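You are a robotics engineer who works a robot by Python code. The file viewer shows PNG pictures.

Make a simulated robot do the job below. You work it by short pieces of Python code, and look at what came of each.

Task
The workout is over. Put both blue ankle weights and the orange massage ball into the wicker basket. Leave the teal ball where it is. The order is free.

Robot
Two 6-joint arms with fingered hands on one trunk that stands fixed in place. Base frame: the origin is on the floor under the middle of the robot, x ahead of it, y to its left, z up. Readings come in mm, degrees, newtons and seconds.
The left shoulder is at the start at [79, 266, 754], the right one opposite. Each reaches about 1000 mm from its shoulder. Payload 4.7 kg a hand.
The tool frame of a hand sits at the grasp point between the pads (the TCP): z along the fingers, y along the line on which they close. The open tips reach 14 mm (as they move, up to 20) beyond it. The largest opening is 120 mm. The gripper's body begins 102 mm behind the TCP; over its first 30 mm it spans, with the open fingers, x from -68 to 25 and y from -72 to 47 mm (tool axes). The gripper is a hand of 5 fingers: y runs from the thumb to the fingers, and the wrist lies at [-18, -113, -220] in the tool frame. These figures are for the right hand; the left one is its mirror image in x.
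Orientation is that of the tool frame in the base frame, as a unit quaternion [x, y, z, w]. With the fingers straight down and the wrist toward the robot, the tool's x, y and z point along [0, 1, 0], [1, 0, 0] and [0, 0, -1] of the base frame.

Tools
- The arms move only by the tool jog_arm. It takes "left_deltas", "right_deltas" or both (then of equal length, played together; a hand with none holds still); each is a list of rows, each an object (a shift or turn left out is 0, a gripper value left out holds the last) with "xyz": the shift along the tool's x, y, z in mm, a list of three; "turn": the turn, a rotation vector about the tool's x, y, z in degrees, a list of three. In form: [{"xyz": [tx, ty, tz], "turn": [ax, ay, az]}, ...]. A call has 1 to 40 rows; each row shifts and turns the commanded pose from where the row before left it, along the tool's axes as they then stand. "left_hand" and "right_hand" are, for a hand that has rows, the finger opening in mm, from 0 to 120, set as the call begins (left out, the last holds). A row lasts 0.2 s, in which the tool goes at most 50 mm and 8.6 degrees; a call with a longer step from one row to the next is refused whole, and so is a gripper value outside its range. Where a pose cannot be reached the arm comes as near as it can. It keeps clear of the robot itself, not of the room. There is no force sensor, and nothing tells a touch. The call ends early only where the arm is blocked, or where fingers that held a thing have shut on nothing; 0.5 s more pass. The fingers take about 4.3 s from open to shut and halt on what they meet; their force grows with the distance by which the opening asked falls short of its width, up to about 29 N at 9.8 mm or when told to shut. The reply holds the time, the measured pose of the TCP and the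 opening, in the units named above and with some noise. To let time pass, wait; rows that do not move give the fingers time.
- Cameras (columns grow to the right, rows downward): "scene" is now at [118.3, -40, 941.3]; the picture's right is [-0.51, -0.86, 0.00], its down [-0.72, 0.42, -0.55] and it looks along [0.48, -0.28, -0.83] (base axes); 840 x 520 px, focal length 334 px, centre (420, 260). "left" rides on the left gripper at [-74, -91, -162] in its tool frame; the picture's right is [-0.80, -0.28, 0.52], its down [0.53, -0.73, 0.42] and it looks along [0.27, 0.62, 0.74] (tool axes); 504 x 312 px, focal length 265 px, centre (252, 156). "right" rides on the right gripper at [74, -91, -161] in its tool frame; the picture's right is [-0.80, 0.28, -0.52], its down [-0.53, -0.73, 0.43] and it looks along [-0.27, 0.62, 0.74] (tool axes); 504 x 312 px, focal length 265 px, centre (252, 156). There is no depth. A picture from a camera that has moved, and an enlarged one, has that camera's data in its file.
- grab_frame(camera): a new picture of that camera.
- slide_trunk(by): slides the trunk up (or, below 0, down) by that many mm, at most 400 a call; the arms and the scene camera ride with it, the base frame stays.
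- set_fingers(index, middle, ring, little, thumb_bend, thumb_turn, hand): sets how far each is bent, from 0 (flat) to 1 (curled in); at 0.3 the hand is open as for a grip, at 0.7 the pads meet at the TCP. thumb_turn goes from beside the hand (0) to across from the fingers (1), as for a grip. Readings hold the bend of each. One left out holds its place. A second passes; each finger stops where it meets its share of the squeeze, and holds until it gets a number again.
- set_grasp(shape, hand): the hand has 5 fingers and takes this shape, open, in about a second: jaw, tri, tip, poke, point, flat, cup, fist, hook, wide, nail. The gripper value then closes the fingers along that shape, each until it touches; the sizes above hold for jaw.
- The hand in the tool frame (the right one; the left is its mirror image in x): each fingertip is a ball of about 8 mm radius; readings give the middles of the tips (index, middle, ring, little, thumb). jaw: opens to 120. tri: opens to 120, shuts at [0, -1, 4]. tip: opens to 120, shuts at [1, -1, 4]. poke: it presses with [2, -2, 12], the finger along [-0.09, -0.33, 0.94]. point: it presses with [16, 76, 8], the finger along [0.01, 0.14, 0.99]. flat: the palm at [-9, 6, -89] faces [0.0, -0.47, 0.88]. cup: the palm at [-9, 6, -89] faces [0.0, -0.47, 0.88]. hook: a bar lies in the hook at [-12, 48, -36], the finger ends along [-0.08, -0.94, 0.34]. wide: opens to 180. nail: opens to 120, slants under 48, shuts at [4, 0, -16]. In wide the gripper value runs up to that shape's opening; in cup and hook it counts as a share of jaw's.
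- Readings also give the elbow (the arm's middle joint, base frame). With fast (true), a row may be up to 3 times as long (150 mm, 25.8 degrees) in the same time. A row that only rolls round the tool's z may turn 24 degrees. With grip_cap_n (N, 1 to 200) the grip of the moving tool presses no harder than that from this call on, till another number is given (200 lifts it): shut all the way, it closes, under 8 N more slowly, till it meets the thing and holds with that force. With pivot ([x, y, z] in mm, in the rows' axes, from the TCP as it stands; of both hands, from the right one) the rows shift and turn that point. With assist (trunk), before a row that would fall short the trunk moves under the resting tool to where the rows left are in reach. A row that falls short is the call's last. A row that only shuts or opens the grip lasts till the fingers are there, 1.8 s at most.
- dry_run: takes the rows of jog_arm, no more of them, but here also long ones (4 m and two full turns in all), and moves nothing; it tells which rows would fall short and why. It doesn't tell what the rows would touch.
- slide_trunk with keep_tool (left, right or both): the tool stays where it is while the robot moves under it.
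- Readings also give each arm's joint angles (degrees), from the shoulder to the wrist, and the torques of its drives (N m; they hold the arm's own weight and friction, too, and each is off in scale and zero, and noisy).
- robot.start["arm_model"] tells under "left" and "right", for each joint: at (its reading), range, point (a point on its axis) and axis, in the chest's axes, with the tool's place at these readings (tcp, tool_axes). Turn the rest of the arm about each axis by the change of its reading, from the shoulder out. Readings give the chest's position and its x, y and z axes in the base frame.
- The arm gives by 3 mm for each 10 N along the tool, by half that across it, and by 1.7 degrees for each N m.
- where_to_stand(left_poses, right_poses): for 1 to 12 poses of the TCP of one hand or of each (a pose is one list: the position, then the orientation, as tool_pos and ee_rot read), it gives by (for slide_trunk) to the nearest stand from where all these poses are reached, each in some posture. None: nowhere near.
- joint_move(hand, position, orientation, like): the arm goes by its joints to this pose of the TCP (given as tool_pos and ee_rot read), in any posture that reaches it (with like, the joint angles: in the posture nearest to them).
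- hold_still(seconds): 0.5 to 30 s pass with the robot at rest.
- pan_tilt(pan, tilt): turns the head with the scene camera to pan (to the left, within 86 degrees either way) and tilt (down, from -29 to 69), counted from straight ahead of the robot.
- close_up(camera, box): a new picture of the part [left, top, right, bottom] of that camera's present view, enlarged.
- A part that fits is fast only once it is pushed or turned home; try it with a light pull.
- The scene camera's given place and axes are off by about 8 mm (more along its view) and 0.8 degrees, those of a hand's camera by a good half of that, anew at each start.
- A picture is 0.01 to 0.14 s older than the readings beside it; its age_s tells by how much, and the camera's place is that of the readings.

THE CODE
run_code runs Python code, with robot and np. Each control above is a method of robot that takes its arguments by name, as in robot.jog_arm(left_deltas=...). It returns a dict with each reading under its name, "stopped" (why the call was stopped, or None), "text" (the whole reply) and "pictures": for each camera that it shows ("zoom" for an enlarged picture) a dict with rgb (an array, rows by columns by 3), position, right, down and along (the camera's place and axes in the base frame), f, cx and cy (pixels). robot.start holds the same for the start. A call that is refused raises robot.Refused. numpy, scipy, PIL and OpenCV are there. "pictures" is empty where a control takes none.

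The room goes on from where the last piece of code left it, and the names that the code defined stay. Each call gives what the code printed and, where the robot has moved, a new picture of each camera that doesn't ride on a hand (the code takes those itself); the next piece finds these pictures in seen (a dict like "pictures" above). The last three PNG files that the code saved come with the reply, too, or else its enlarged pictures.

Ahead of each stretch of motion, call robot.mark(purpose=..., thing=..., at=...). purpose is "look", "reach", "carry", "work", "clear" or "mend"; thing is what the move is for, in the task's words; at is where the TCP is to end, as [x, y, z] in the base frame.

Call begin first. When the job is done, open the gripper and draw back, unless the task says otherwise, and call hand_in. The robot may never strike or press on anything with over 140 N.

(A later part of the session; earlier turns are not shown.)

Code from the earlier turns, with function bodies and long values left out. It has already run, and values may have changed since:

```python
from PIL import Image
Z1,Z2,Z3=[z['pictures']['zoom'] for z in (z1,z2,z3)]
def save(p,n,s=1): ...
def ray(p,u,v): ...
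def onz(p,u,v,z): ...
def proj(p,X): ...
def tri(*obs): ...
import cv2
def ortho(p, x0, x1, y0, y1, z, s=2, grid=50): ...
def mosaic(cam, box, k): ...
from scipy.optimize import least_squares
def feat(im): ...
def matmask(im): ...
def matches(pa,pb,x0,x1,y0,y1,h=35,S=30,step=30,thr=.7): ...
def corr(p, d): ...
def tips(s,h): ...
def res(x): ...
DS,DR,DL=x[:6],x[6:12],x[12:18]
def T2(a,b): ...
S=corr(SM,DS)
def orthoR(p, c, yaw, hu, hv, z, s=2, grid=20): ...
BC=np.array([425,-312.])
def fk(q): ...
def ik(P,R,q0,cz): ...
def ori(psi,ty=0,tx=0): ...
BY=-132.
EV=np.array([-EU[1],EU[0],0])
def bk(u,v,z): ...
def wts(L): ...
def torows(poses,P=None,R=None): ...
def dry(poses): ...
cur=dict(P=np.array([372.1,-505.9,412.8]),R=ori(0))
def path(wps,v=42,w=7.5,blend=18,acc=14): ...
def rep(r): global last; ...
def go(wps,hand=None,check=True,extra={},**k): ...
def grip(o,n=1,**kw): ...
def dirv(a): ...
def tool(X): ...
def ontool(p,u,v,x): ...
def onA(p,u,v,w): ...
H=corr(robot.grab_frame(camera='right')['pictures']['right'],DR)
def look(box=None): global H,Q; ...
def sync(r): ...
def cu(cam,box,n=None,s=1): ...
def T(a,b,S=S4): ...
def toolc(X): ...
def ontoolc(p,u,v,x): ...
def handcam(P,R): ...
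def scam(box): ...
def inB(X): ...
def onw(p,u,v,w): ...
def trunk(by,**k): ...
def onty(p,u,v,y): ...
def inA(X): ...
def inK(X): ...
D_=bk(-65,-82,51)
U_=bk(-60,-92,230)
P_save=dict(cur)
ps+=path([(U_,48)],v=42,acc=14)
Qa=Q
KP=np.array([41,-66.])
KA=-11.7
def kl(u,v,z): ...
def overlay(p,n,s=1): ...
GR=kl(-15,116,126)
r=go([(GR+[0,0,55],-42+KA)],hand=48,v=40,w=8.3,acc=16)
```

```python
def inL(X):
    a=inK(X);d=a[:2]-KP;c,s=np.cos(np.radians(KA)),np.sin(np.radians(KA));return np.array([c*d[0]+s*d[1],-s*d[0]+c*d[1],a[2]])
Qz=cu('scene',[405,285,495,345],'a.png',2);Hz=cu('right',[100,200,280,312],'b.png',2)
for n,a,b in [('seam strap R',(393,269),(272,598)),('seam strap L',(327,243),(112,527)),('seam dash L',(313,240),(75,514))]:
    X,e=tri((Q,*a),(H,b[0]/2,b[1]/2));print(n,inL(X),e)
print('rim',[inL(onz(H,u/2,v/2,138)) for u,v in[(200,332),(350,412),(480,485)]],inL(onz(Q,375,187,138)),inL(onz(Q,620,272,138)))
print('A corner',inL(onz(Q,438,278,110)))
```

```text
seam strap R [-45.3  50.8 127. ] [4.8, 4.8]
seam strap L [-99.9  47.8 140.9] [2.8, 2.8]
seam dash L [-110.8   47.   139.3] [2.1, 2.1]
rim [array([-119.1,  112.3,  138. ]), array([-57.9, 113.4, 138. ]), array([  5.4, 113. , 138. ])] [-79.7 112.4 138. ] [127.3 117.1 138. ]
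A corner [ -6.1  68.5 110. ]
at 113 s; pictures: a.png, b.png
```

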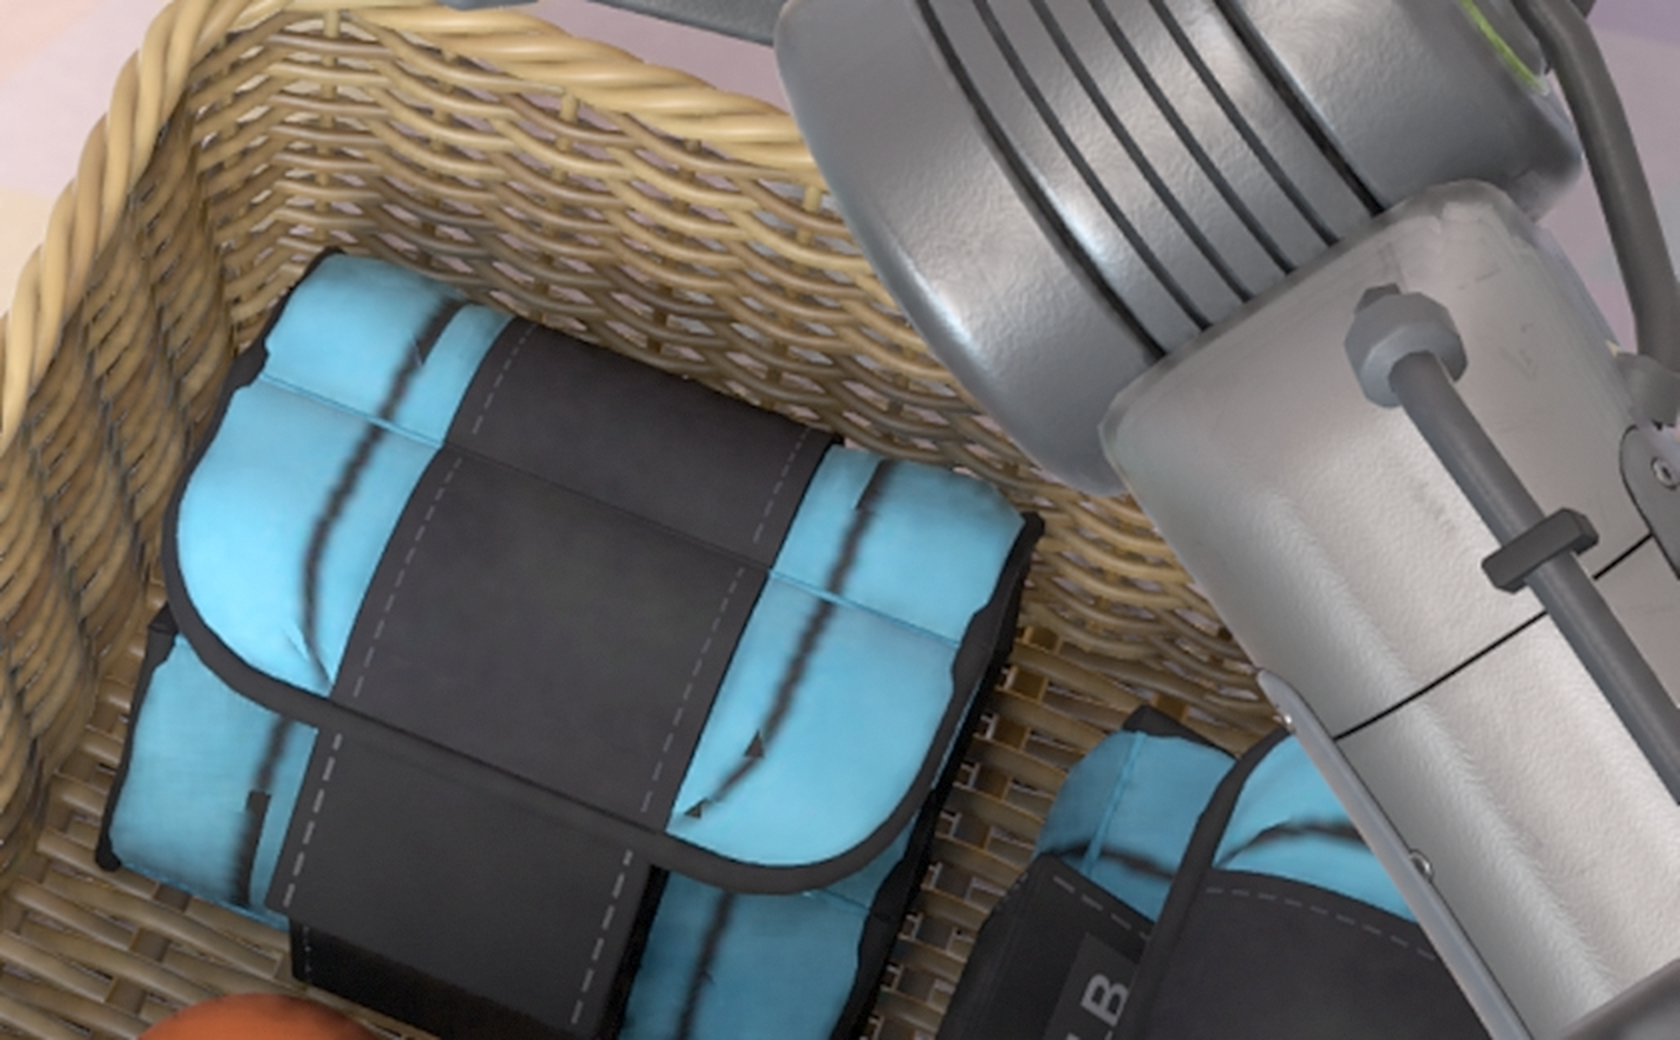

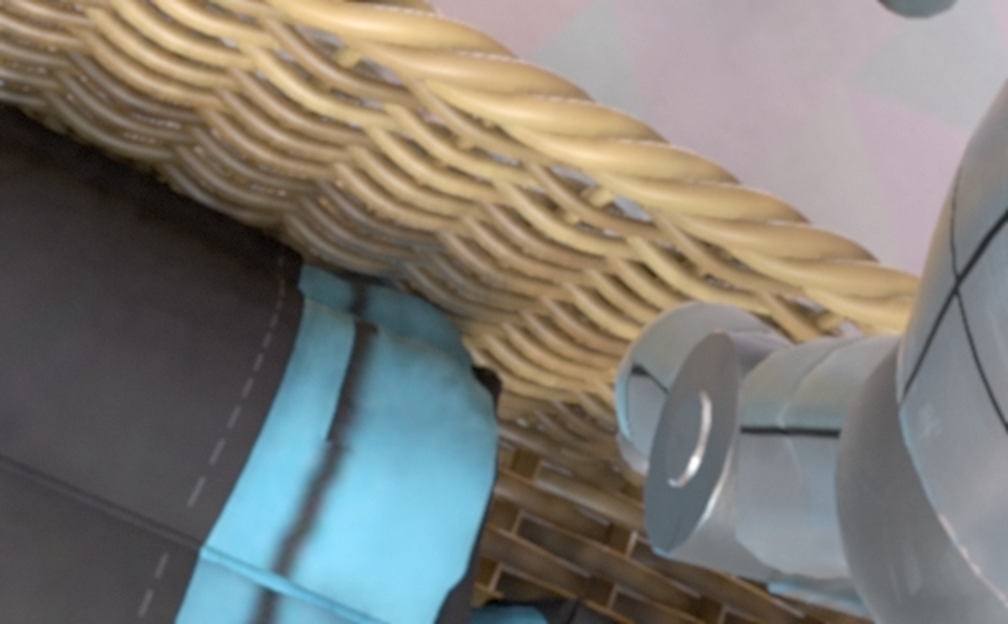

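```python
GR=kl(12,113,127);GE=bk(6,118,127)
robot.mark(purpose='mend',thing='wicker basket',at=[float(a) for a in GE])
r=go([(GR,-42+KA)],hand=32,v=20,acc=9)
if r and not r['stopped']:
    grip(0,n=2,grip_cap_n=200)
    r=go([(GR+(GE-GR)*.28,-42+KA*.72)],v=10,acc=6)
look([365,240,545,385]);overlay(Q,'q.png');overlay(H,'h.png',2)
```

```text
t 114.3 stopped None pos [406.7, -395.4, 127.1] err [1.  1.1 0.1] rot err [-0.1  0.2 -0.2] open 30.8
  tips [[10.1, 24.5, 6.1], [-11.1, 24.9, 5.5], [-30.0, -8.9, -65.6], [-43.4, -9.9, -73.8], [0.0, -24.7, 3.8]] bend [0.59, 0.59, 0.95, 0.96, 0.6, 1.0]
  q [-13.2, 3.7, 0.0, 98.4, -26.9, -63.4, 58.8] tq [4.64, 3.62, 1.27, 10.31, -0.89, 0.61, 0.06] chest [0.5, -1.3, 824.8]
t 116.9 stopped None pos [407.5, -395.9, 125.4] err [ 1.8  0.6 -1.6] rot err [-0.1  0.2 -0.2] open 10.3
  tips [[9.6, 19.0, 5.4], [-11.6, 18.0, 4.4], [-28.8, -7.5, -75.7], [-42.5, -7.6, -83.1], [1.2, -2.5, 0.2]] bend [0.64, 0.64, 1.0, 1.0, 0.73, 1.0]
  q [-13.2, 3.8, 0.0, 98.3, -26.9, -63.2, 58.9] tq [3.98, 1.42, 0.93, 10.13, -0.53, 0.25, 0.03] chest [0.7, -1.5, 824.7]
t 118.5 stopped None pos [431.1, -394.2, 123.7] err [-3.5  2.  -3.3] rot err [ 0.4 -0.1  0.2] open 10.0
  tips [[9.8, 14.6, 4.2], [-11.4, 16.1, 3.3], [-30.9, -4.9, -78.2], [-43.7, -6.6, -83.8], [-0.8, -4.0, 1.6]] bend [0.66, 0.66, 1.0, 1.0, 0.72, 1.0]
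  q [-10.4, 4.6, 0.0, 96.0, -25.2, -63.0, 56.3] tq [14.65, 3.03, 0.76, 13.01, -0.5, 3.07, 0.43] chest [0.3, -1.2, 824.8]
at 119 s; pictures: scene, q.png, h.png
```

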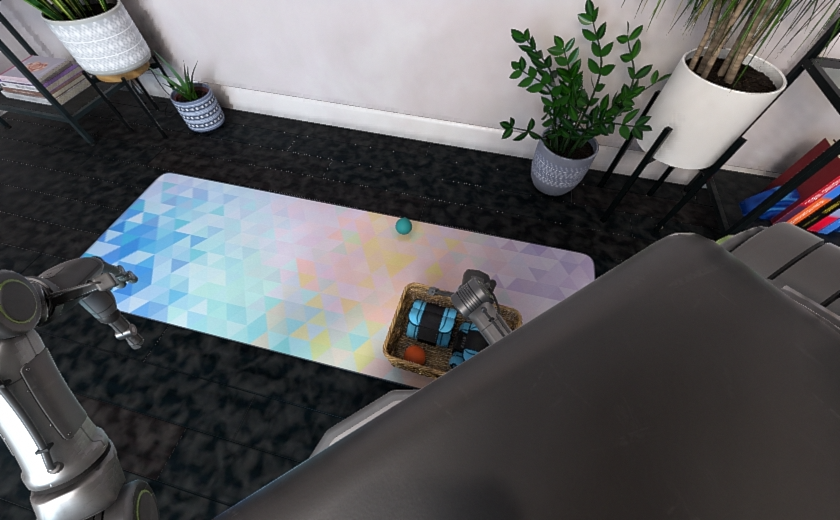

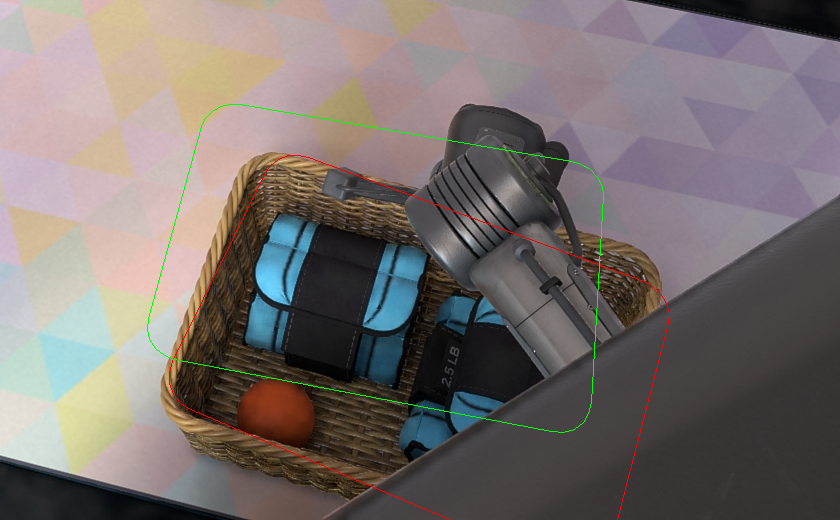

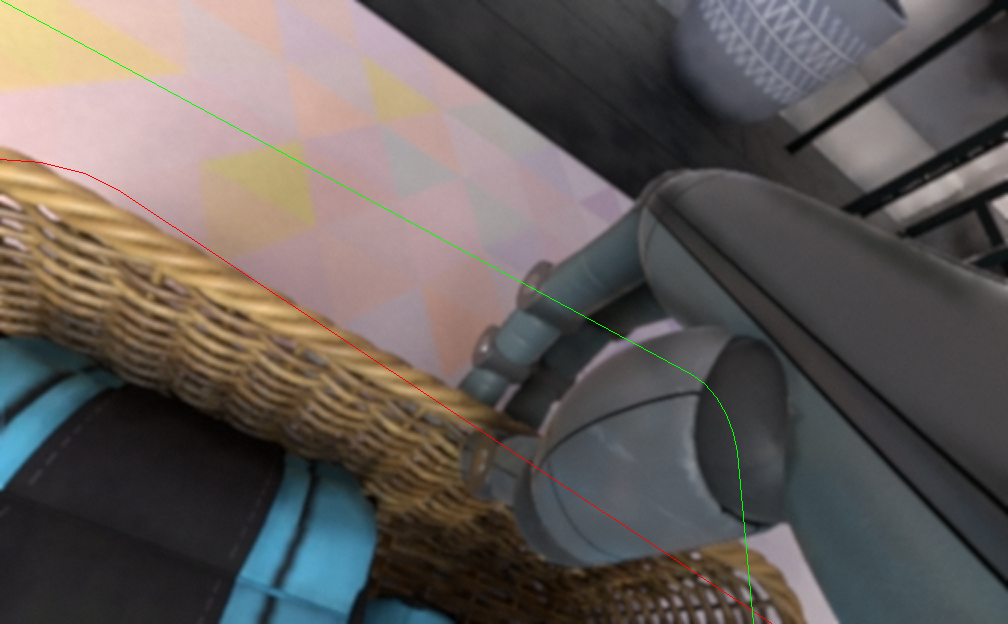

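```python
GE=bk(3,118,127)
r=go([(GE,-43)],v=13,acc=6)
look([365,240,545,385]);overlay(Q,'q.png');overlay(H,'h.png',2)
```

```text
t 120.7 stopped None pos [507.2, -390.6, 124.0] err [-3.5  2.6 -3. ] rot err [ 0.4 -0.3  0.1] open 8.6
  tips [[8.1, 11.4, 2.5], [-11.4, 17.3, 3.8], [-30.9, -4.9, -78.2], [-43.7, -6.6, -83.8], [-6.7, -5.1, 2.0]] bend [0.7, 0.65, 1.0, 1.0, 0.71, 1.0]
  q [-1.7, 6.9, 0.0, 87.8, -20.8, -60.5, 50.6] tq [19.32, 4.67, 1.22, 12.95, -0.89, 3.24, 0.57] chest [0.5, -1.2, 824.8]
at 121 s; pictures: scene, q.png, h.png
```

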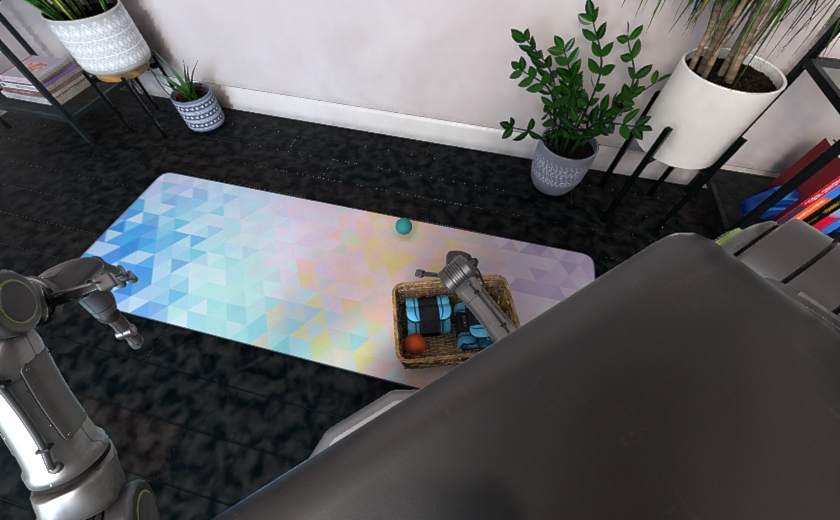

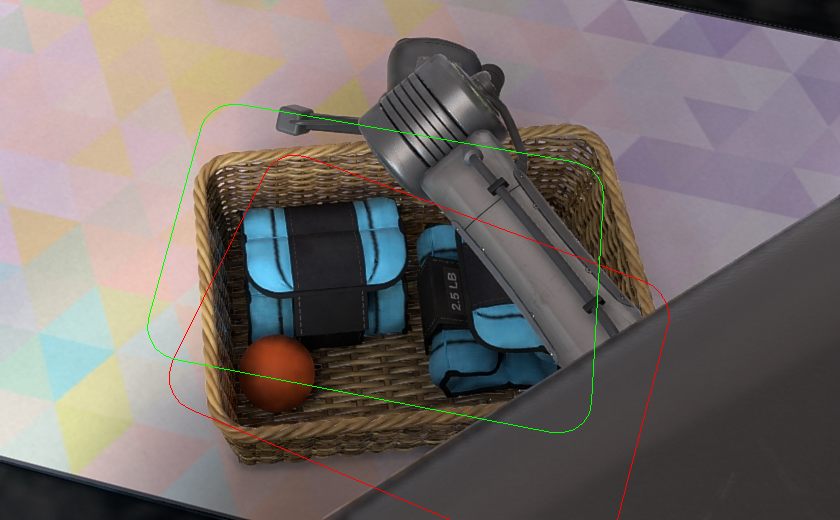

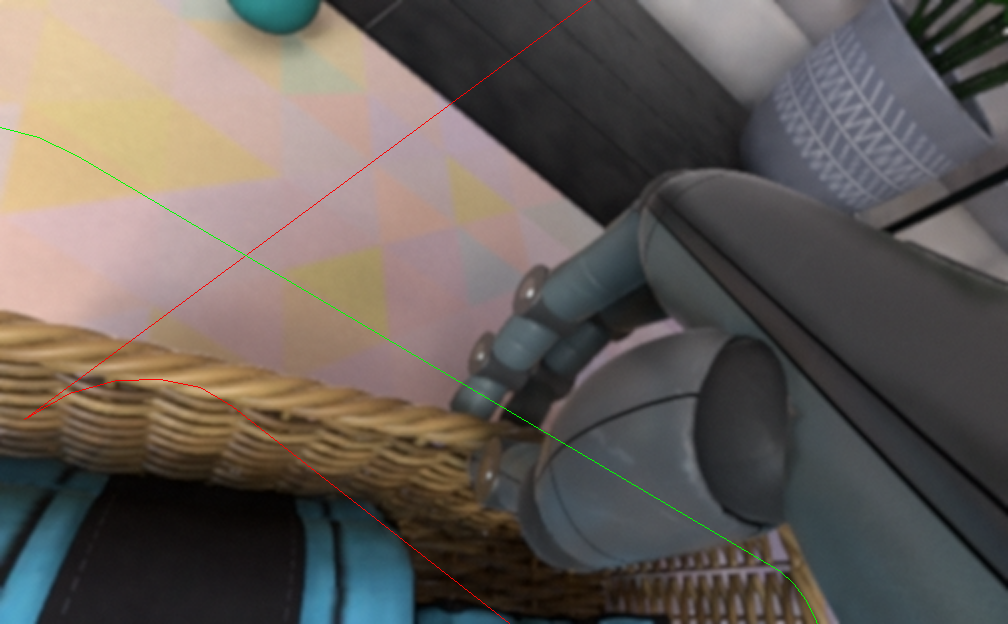

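```python
def fit(obs):
    # obs: (pic,u,v,side)
    Pk=[(inK(onz(p,u,v,138))[:2],s) for p,u,v,s in obs]
    def f(x):
        c,s=np.cos(np.radians(x[2])),np.sin(np.radians(x[2]));o=[]
        for a,sd in Pk:
            d=a-x[:2];l=(c*d[0]+s*d[1],-s*d[0]+c*d[1])
            o.append(dict(L=l[0]+169,R=l[0]-173,F=l[1]-117,N=l[1]+116)[sd])
        return o
    s=least_squares(f,[0,0,0]);return s.x,np.array(s.fun)
Z1c=corr(Z1,DS)
print('start',fit([(Z1c,300,201,'F'),(Z1c,500,232,'F'),(Z1c,222,255,'L'),(Z1c,198,350,'L'),(Z1c,560,300,'R'),(Z1c,558,380,'R'),(Z1c,260,409,'N'),(Z1c,450,441,'N')]))
x,e=fit([(Q,260,157,'F'),(Q,350,149,'F'),(Q,550,131,'F'),(Q,203,220,'L'),(Q,212,370,'L'),(Q,616,190,'R'),(Q,641,280,'R'),(Q,290,428,'N'),(Q,450,414,'N')]);print(x,e)
KP,KA=x[:2],x[2]
print(inL(np.array(last['right_tool_pos'])))
def simu(pose,g,delta,c=115,n=100):
    p=np.array(pose[:2],float);a=np.radians(pose[2])
    for i in range(n):
        r=np.array([np.cos(a)*g[0]-np.sin(a)*g[1],np.sin(a)*g[0]+np.cos(a)*g[1]]);rp=np.array([-r[1],r[0]])
        v=np.linalg.solve(np.eye(2)+np.outer(rp,rp)/c**2,np.array(delta)/n);p+=v;a+=rp@v/c**2
    return np.r_[p,np.degrees(a)]
d=inK(np.array(last['right_tool_pos']))[:2]-inK(GR)[:2]
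for c in (100,120,140):print(c,simu([41,-66,-11.7],[12,115],d,c))
for g,dl in [((12,115),(0,15)),((12,115),(10,25)),((-110,115),(-5,35)),((-130,115),(-5,42))]:print(g,dl,simu(x,g,dl))
```

```text
start (array([ 0. , -0.5,  1. ]), array([ 0.6, -0.5, -0.6,  0.4, -0. ,  0.2, -0.3,  0.2]))
[32.6 -7.3 16.8] [-1.3 -0.8  0.4 -0.5 -1.1  0.9  0.7  1.5  0.2]
[  6.9 124.3 124. ]
100 [13.3  0.3 10.6]
120 [ 7.1 -0.   7.6]
140 [ 1.6 -0.   4.9]
(12, 115) (0, 15) [31.3  7.4 16.1]
(12, 115) (10, 25) [35.8 16.6 13.3]
(-110, 115) (-5, 35) [18.1 12.9 10.4]
(-130, 115) (-5, 42) [16.2 13.7  8.9]
at 121 s; pictures: none, as the robot has not moved
```

```python
E_=np.array([500,-520,330.])
robot.mark(purpose='clear',thing='wicker basket',at=[float(a) for a in E_])
P0_=cur['P'].copy()
r=go([(P0_+[-3,2,0],-43)],hand=32,v=1.2,acc=5)
if r['right_opening']>22:
    r=go([(P0_+[-3,2,80],-43),(E_,-20)],v=40,acc=12)
look([365,205,545,385]);overlay(Q,'o.png')
```

```text
t 123.3 stopped None pos [507.5, -389.9, 126.9] err [-0.2  1.3 -0.1] rot err [-0.   0.1  0.1] open 32.9
  tips [[9.7, 23.7, 4.6], [-9.9, 24.8, 3.9], [-29.6, -8.6, -66.4], [-43.2, -10.9, -74.2], [0.6, -25.4, 2.9]] bend [0.59, 0.59, 0.95, 0.96, 0.59, 1.0]
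  q [-1.7, 6.7, 0.0, 88.1, -21.2, -60.3, 50.8] tq [9.8, 3.96, 0.99, 10.22, -0.86, 0.73, 0.02] chest [0.8, -1.4, 824.8]
t 125.7 stopped None pos [501.0, -518.2, 329.3] err [ 1.   1.8 -0.7] rot err [-0.   0.3  0.1] open 33.1
  tips [[9.7, 23.7, 4.6], [-9.9, 24.8, 3.9], [-29.6, -8.6, -66.4], [-43.2, -10.9, -74.2], [0.6, -25.4, 2.9]] bend [0.59, 0.59, 0.95, 0.96, 0.59, 1.0]
  q [-4.9, 41.8, 0.0, 112.6, 22.0, -71.1, 35.1] tq [9.69, 17.56, 1.19, 7.98, -0.66, 1.0, -0.05] chest [2.4, -1.0, 825.6]
at 126 s; pictures: scene, h.png, q.png, o.png
```

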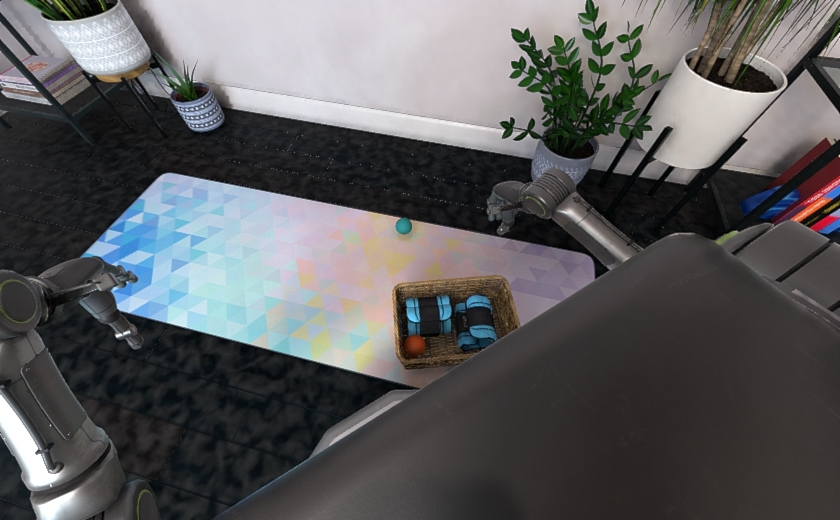

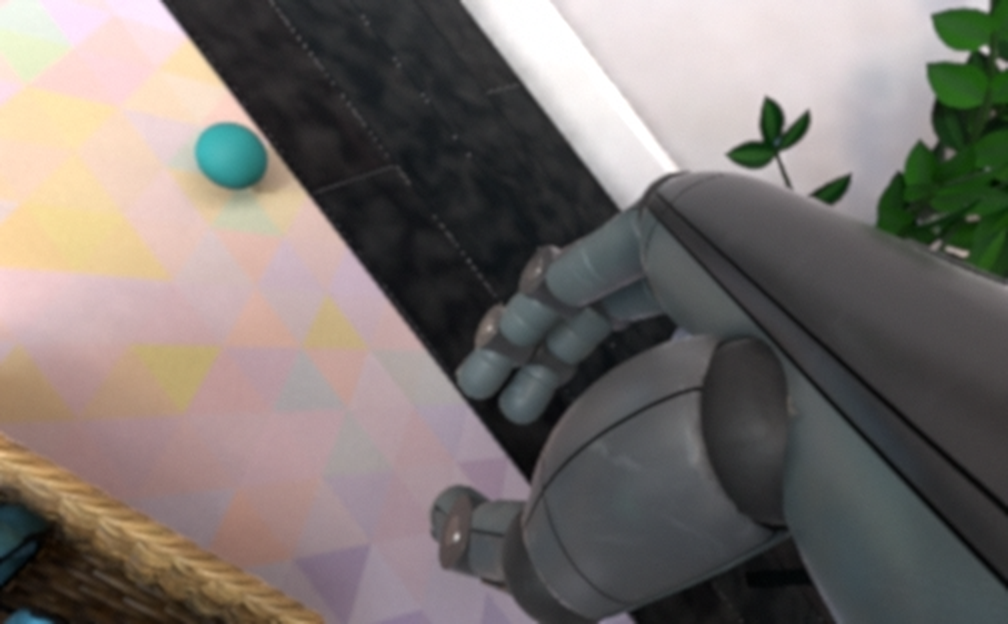

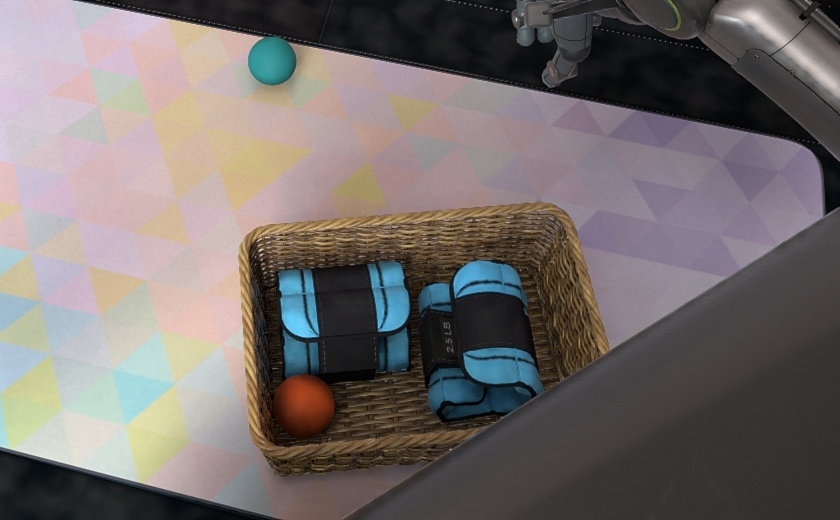

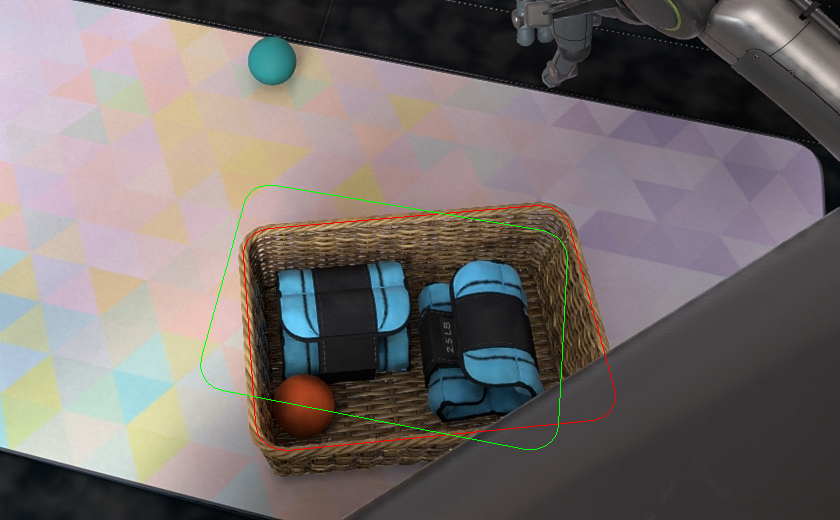

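```python
Qa=Q
grip(110,n=8)
look([365,205,545,385])
a=cv2.cvtColor(np.asarray(Qa['rgb']).astype('uint8'),cv2.COLOR_RGB2GRAY)[200:400,240:520].astype('f4');b=cv2.cvtColor(np.asarray(Q['rgb']).astype('uint8'),cv2.COLOR_RGB2GRAY)[200:400,240:520].astype('f4')
print('basket shift px',cv2.phaseCorrelate(a,b))
print('teal now',onz(Q,272,61,39),'start',onz(S,1149.5,218.5,39))
m=matches(S,Q,300,1000,-850,100);print('camera bias on mat',np.mean([k[3] for k in m],0),len(m))
print('basket',fit([(Q,320,225,'F'),(Q,500,210,'F'),(Q,246,290,'L'),(Q,251,400,'L'),(Q,578,260,'R'),(Q,597,330,'R'),(Q,320,448,'N'),(Q,450,438,'N')]))
```

```text
t 128.6 stopped None pos [501.1, -518.4, 329.2] err [ 1.1  1.6 -0.8] rot err [-0.1  0.1  0.1] open 109.8
  tips [[9.5, 63.8, 4.8], [-10.0, 63.2, 5.0], [-29.6, -8.6, -66.4], [-43.2, -10.9, -74.2], [-0.4, -64.4, 4.3]] bend [0.33, 0.34, 0.95, 0.96, 0.34, 0.98]
  q [-4.9, 41.7, 0.0, 112.6, 21.9, -71.1, 35.2] tq [10.07, 17.14, 1.07, 8.14, -0.63, 0.94, 0.03] chest [2.5, -1.0, 825.6]
basket shift px ((-0.03678622686106792, -0.006441328511442634), 0.9882107514805264)
teal now [ 829.5 -404.    39. ] start [ 830.7 -404.7   39. ]
camera bias on mat [0. 0. 0.] 102
basket (array([32.1, -9.3, 16.4]), array([ 0.1,  1.2,  0.6, -0.7,  0.1,  0.1,  0.2, -1.5]))
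at 129 s; pictures: scene, h.png, q.png
```

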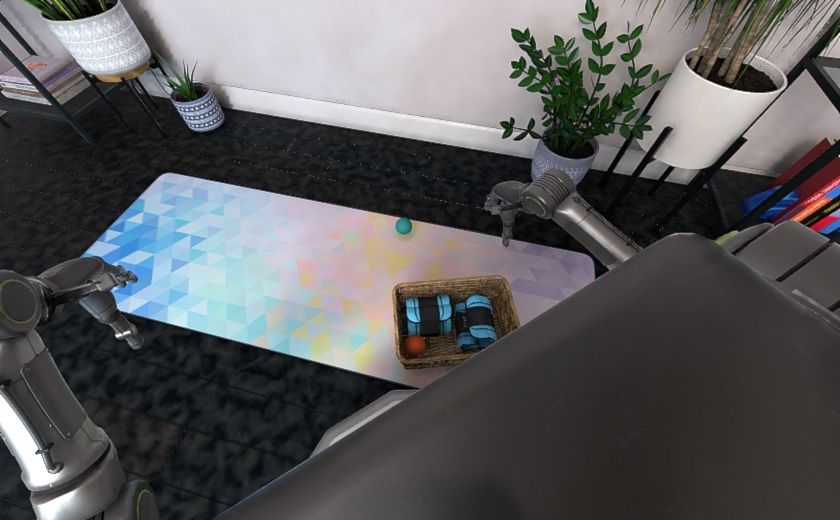

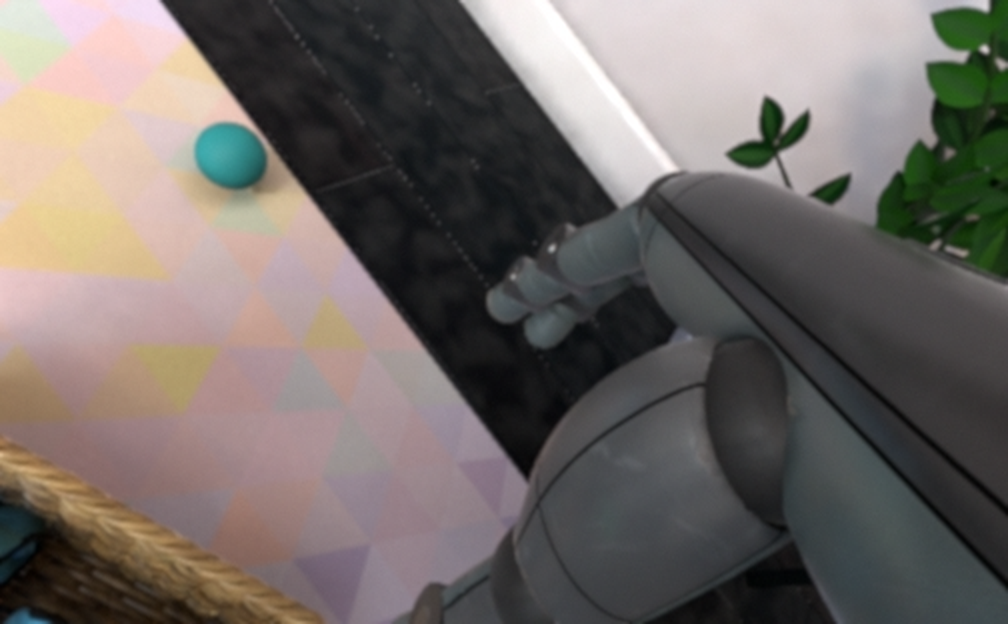

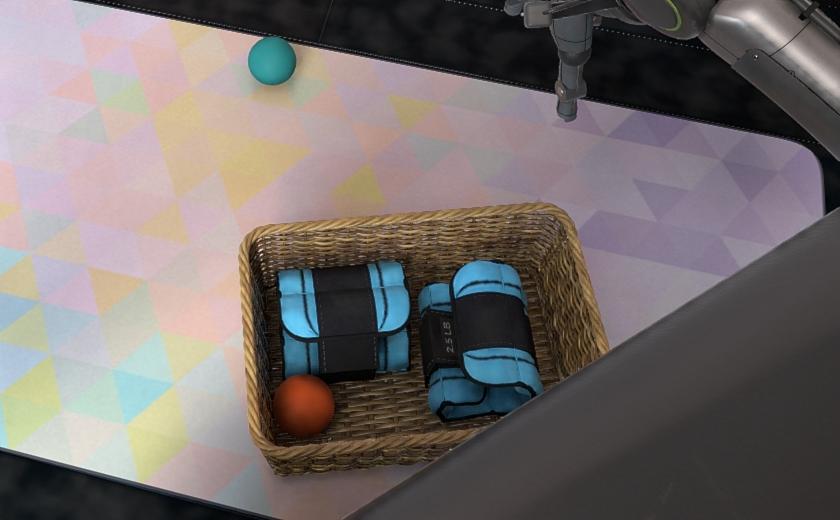

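Request:
hand_in()

```text
Handed in.
```

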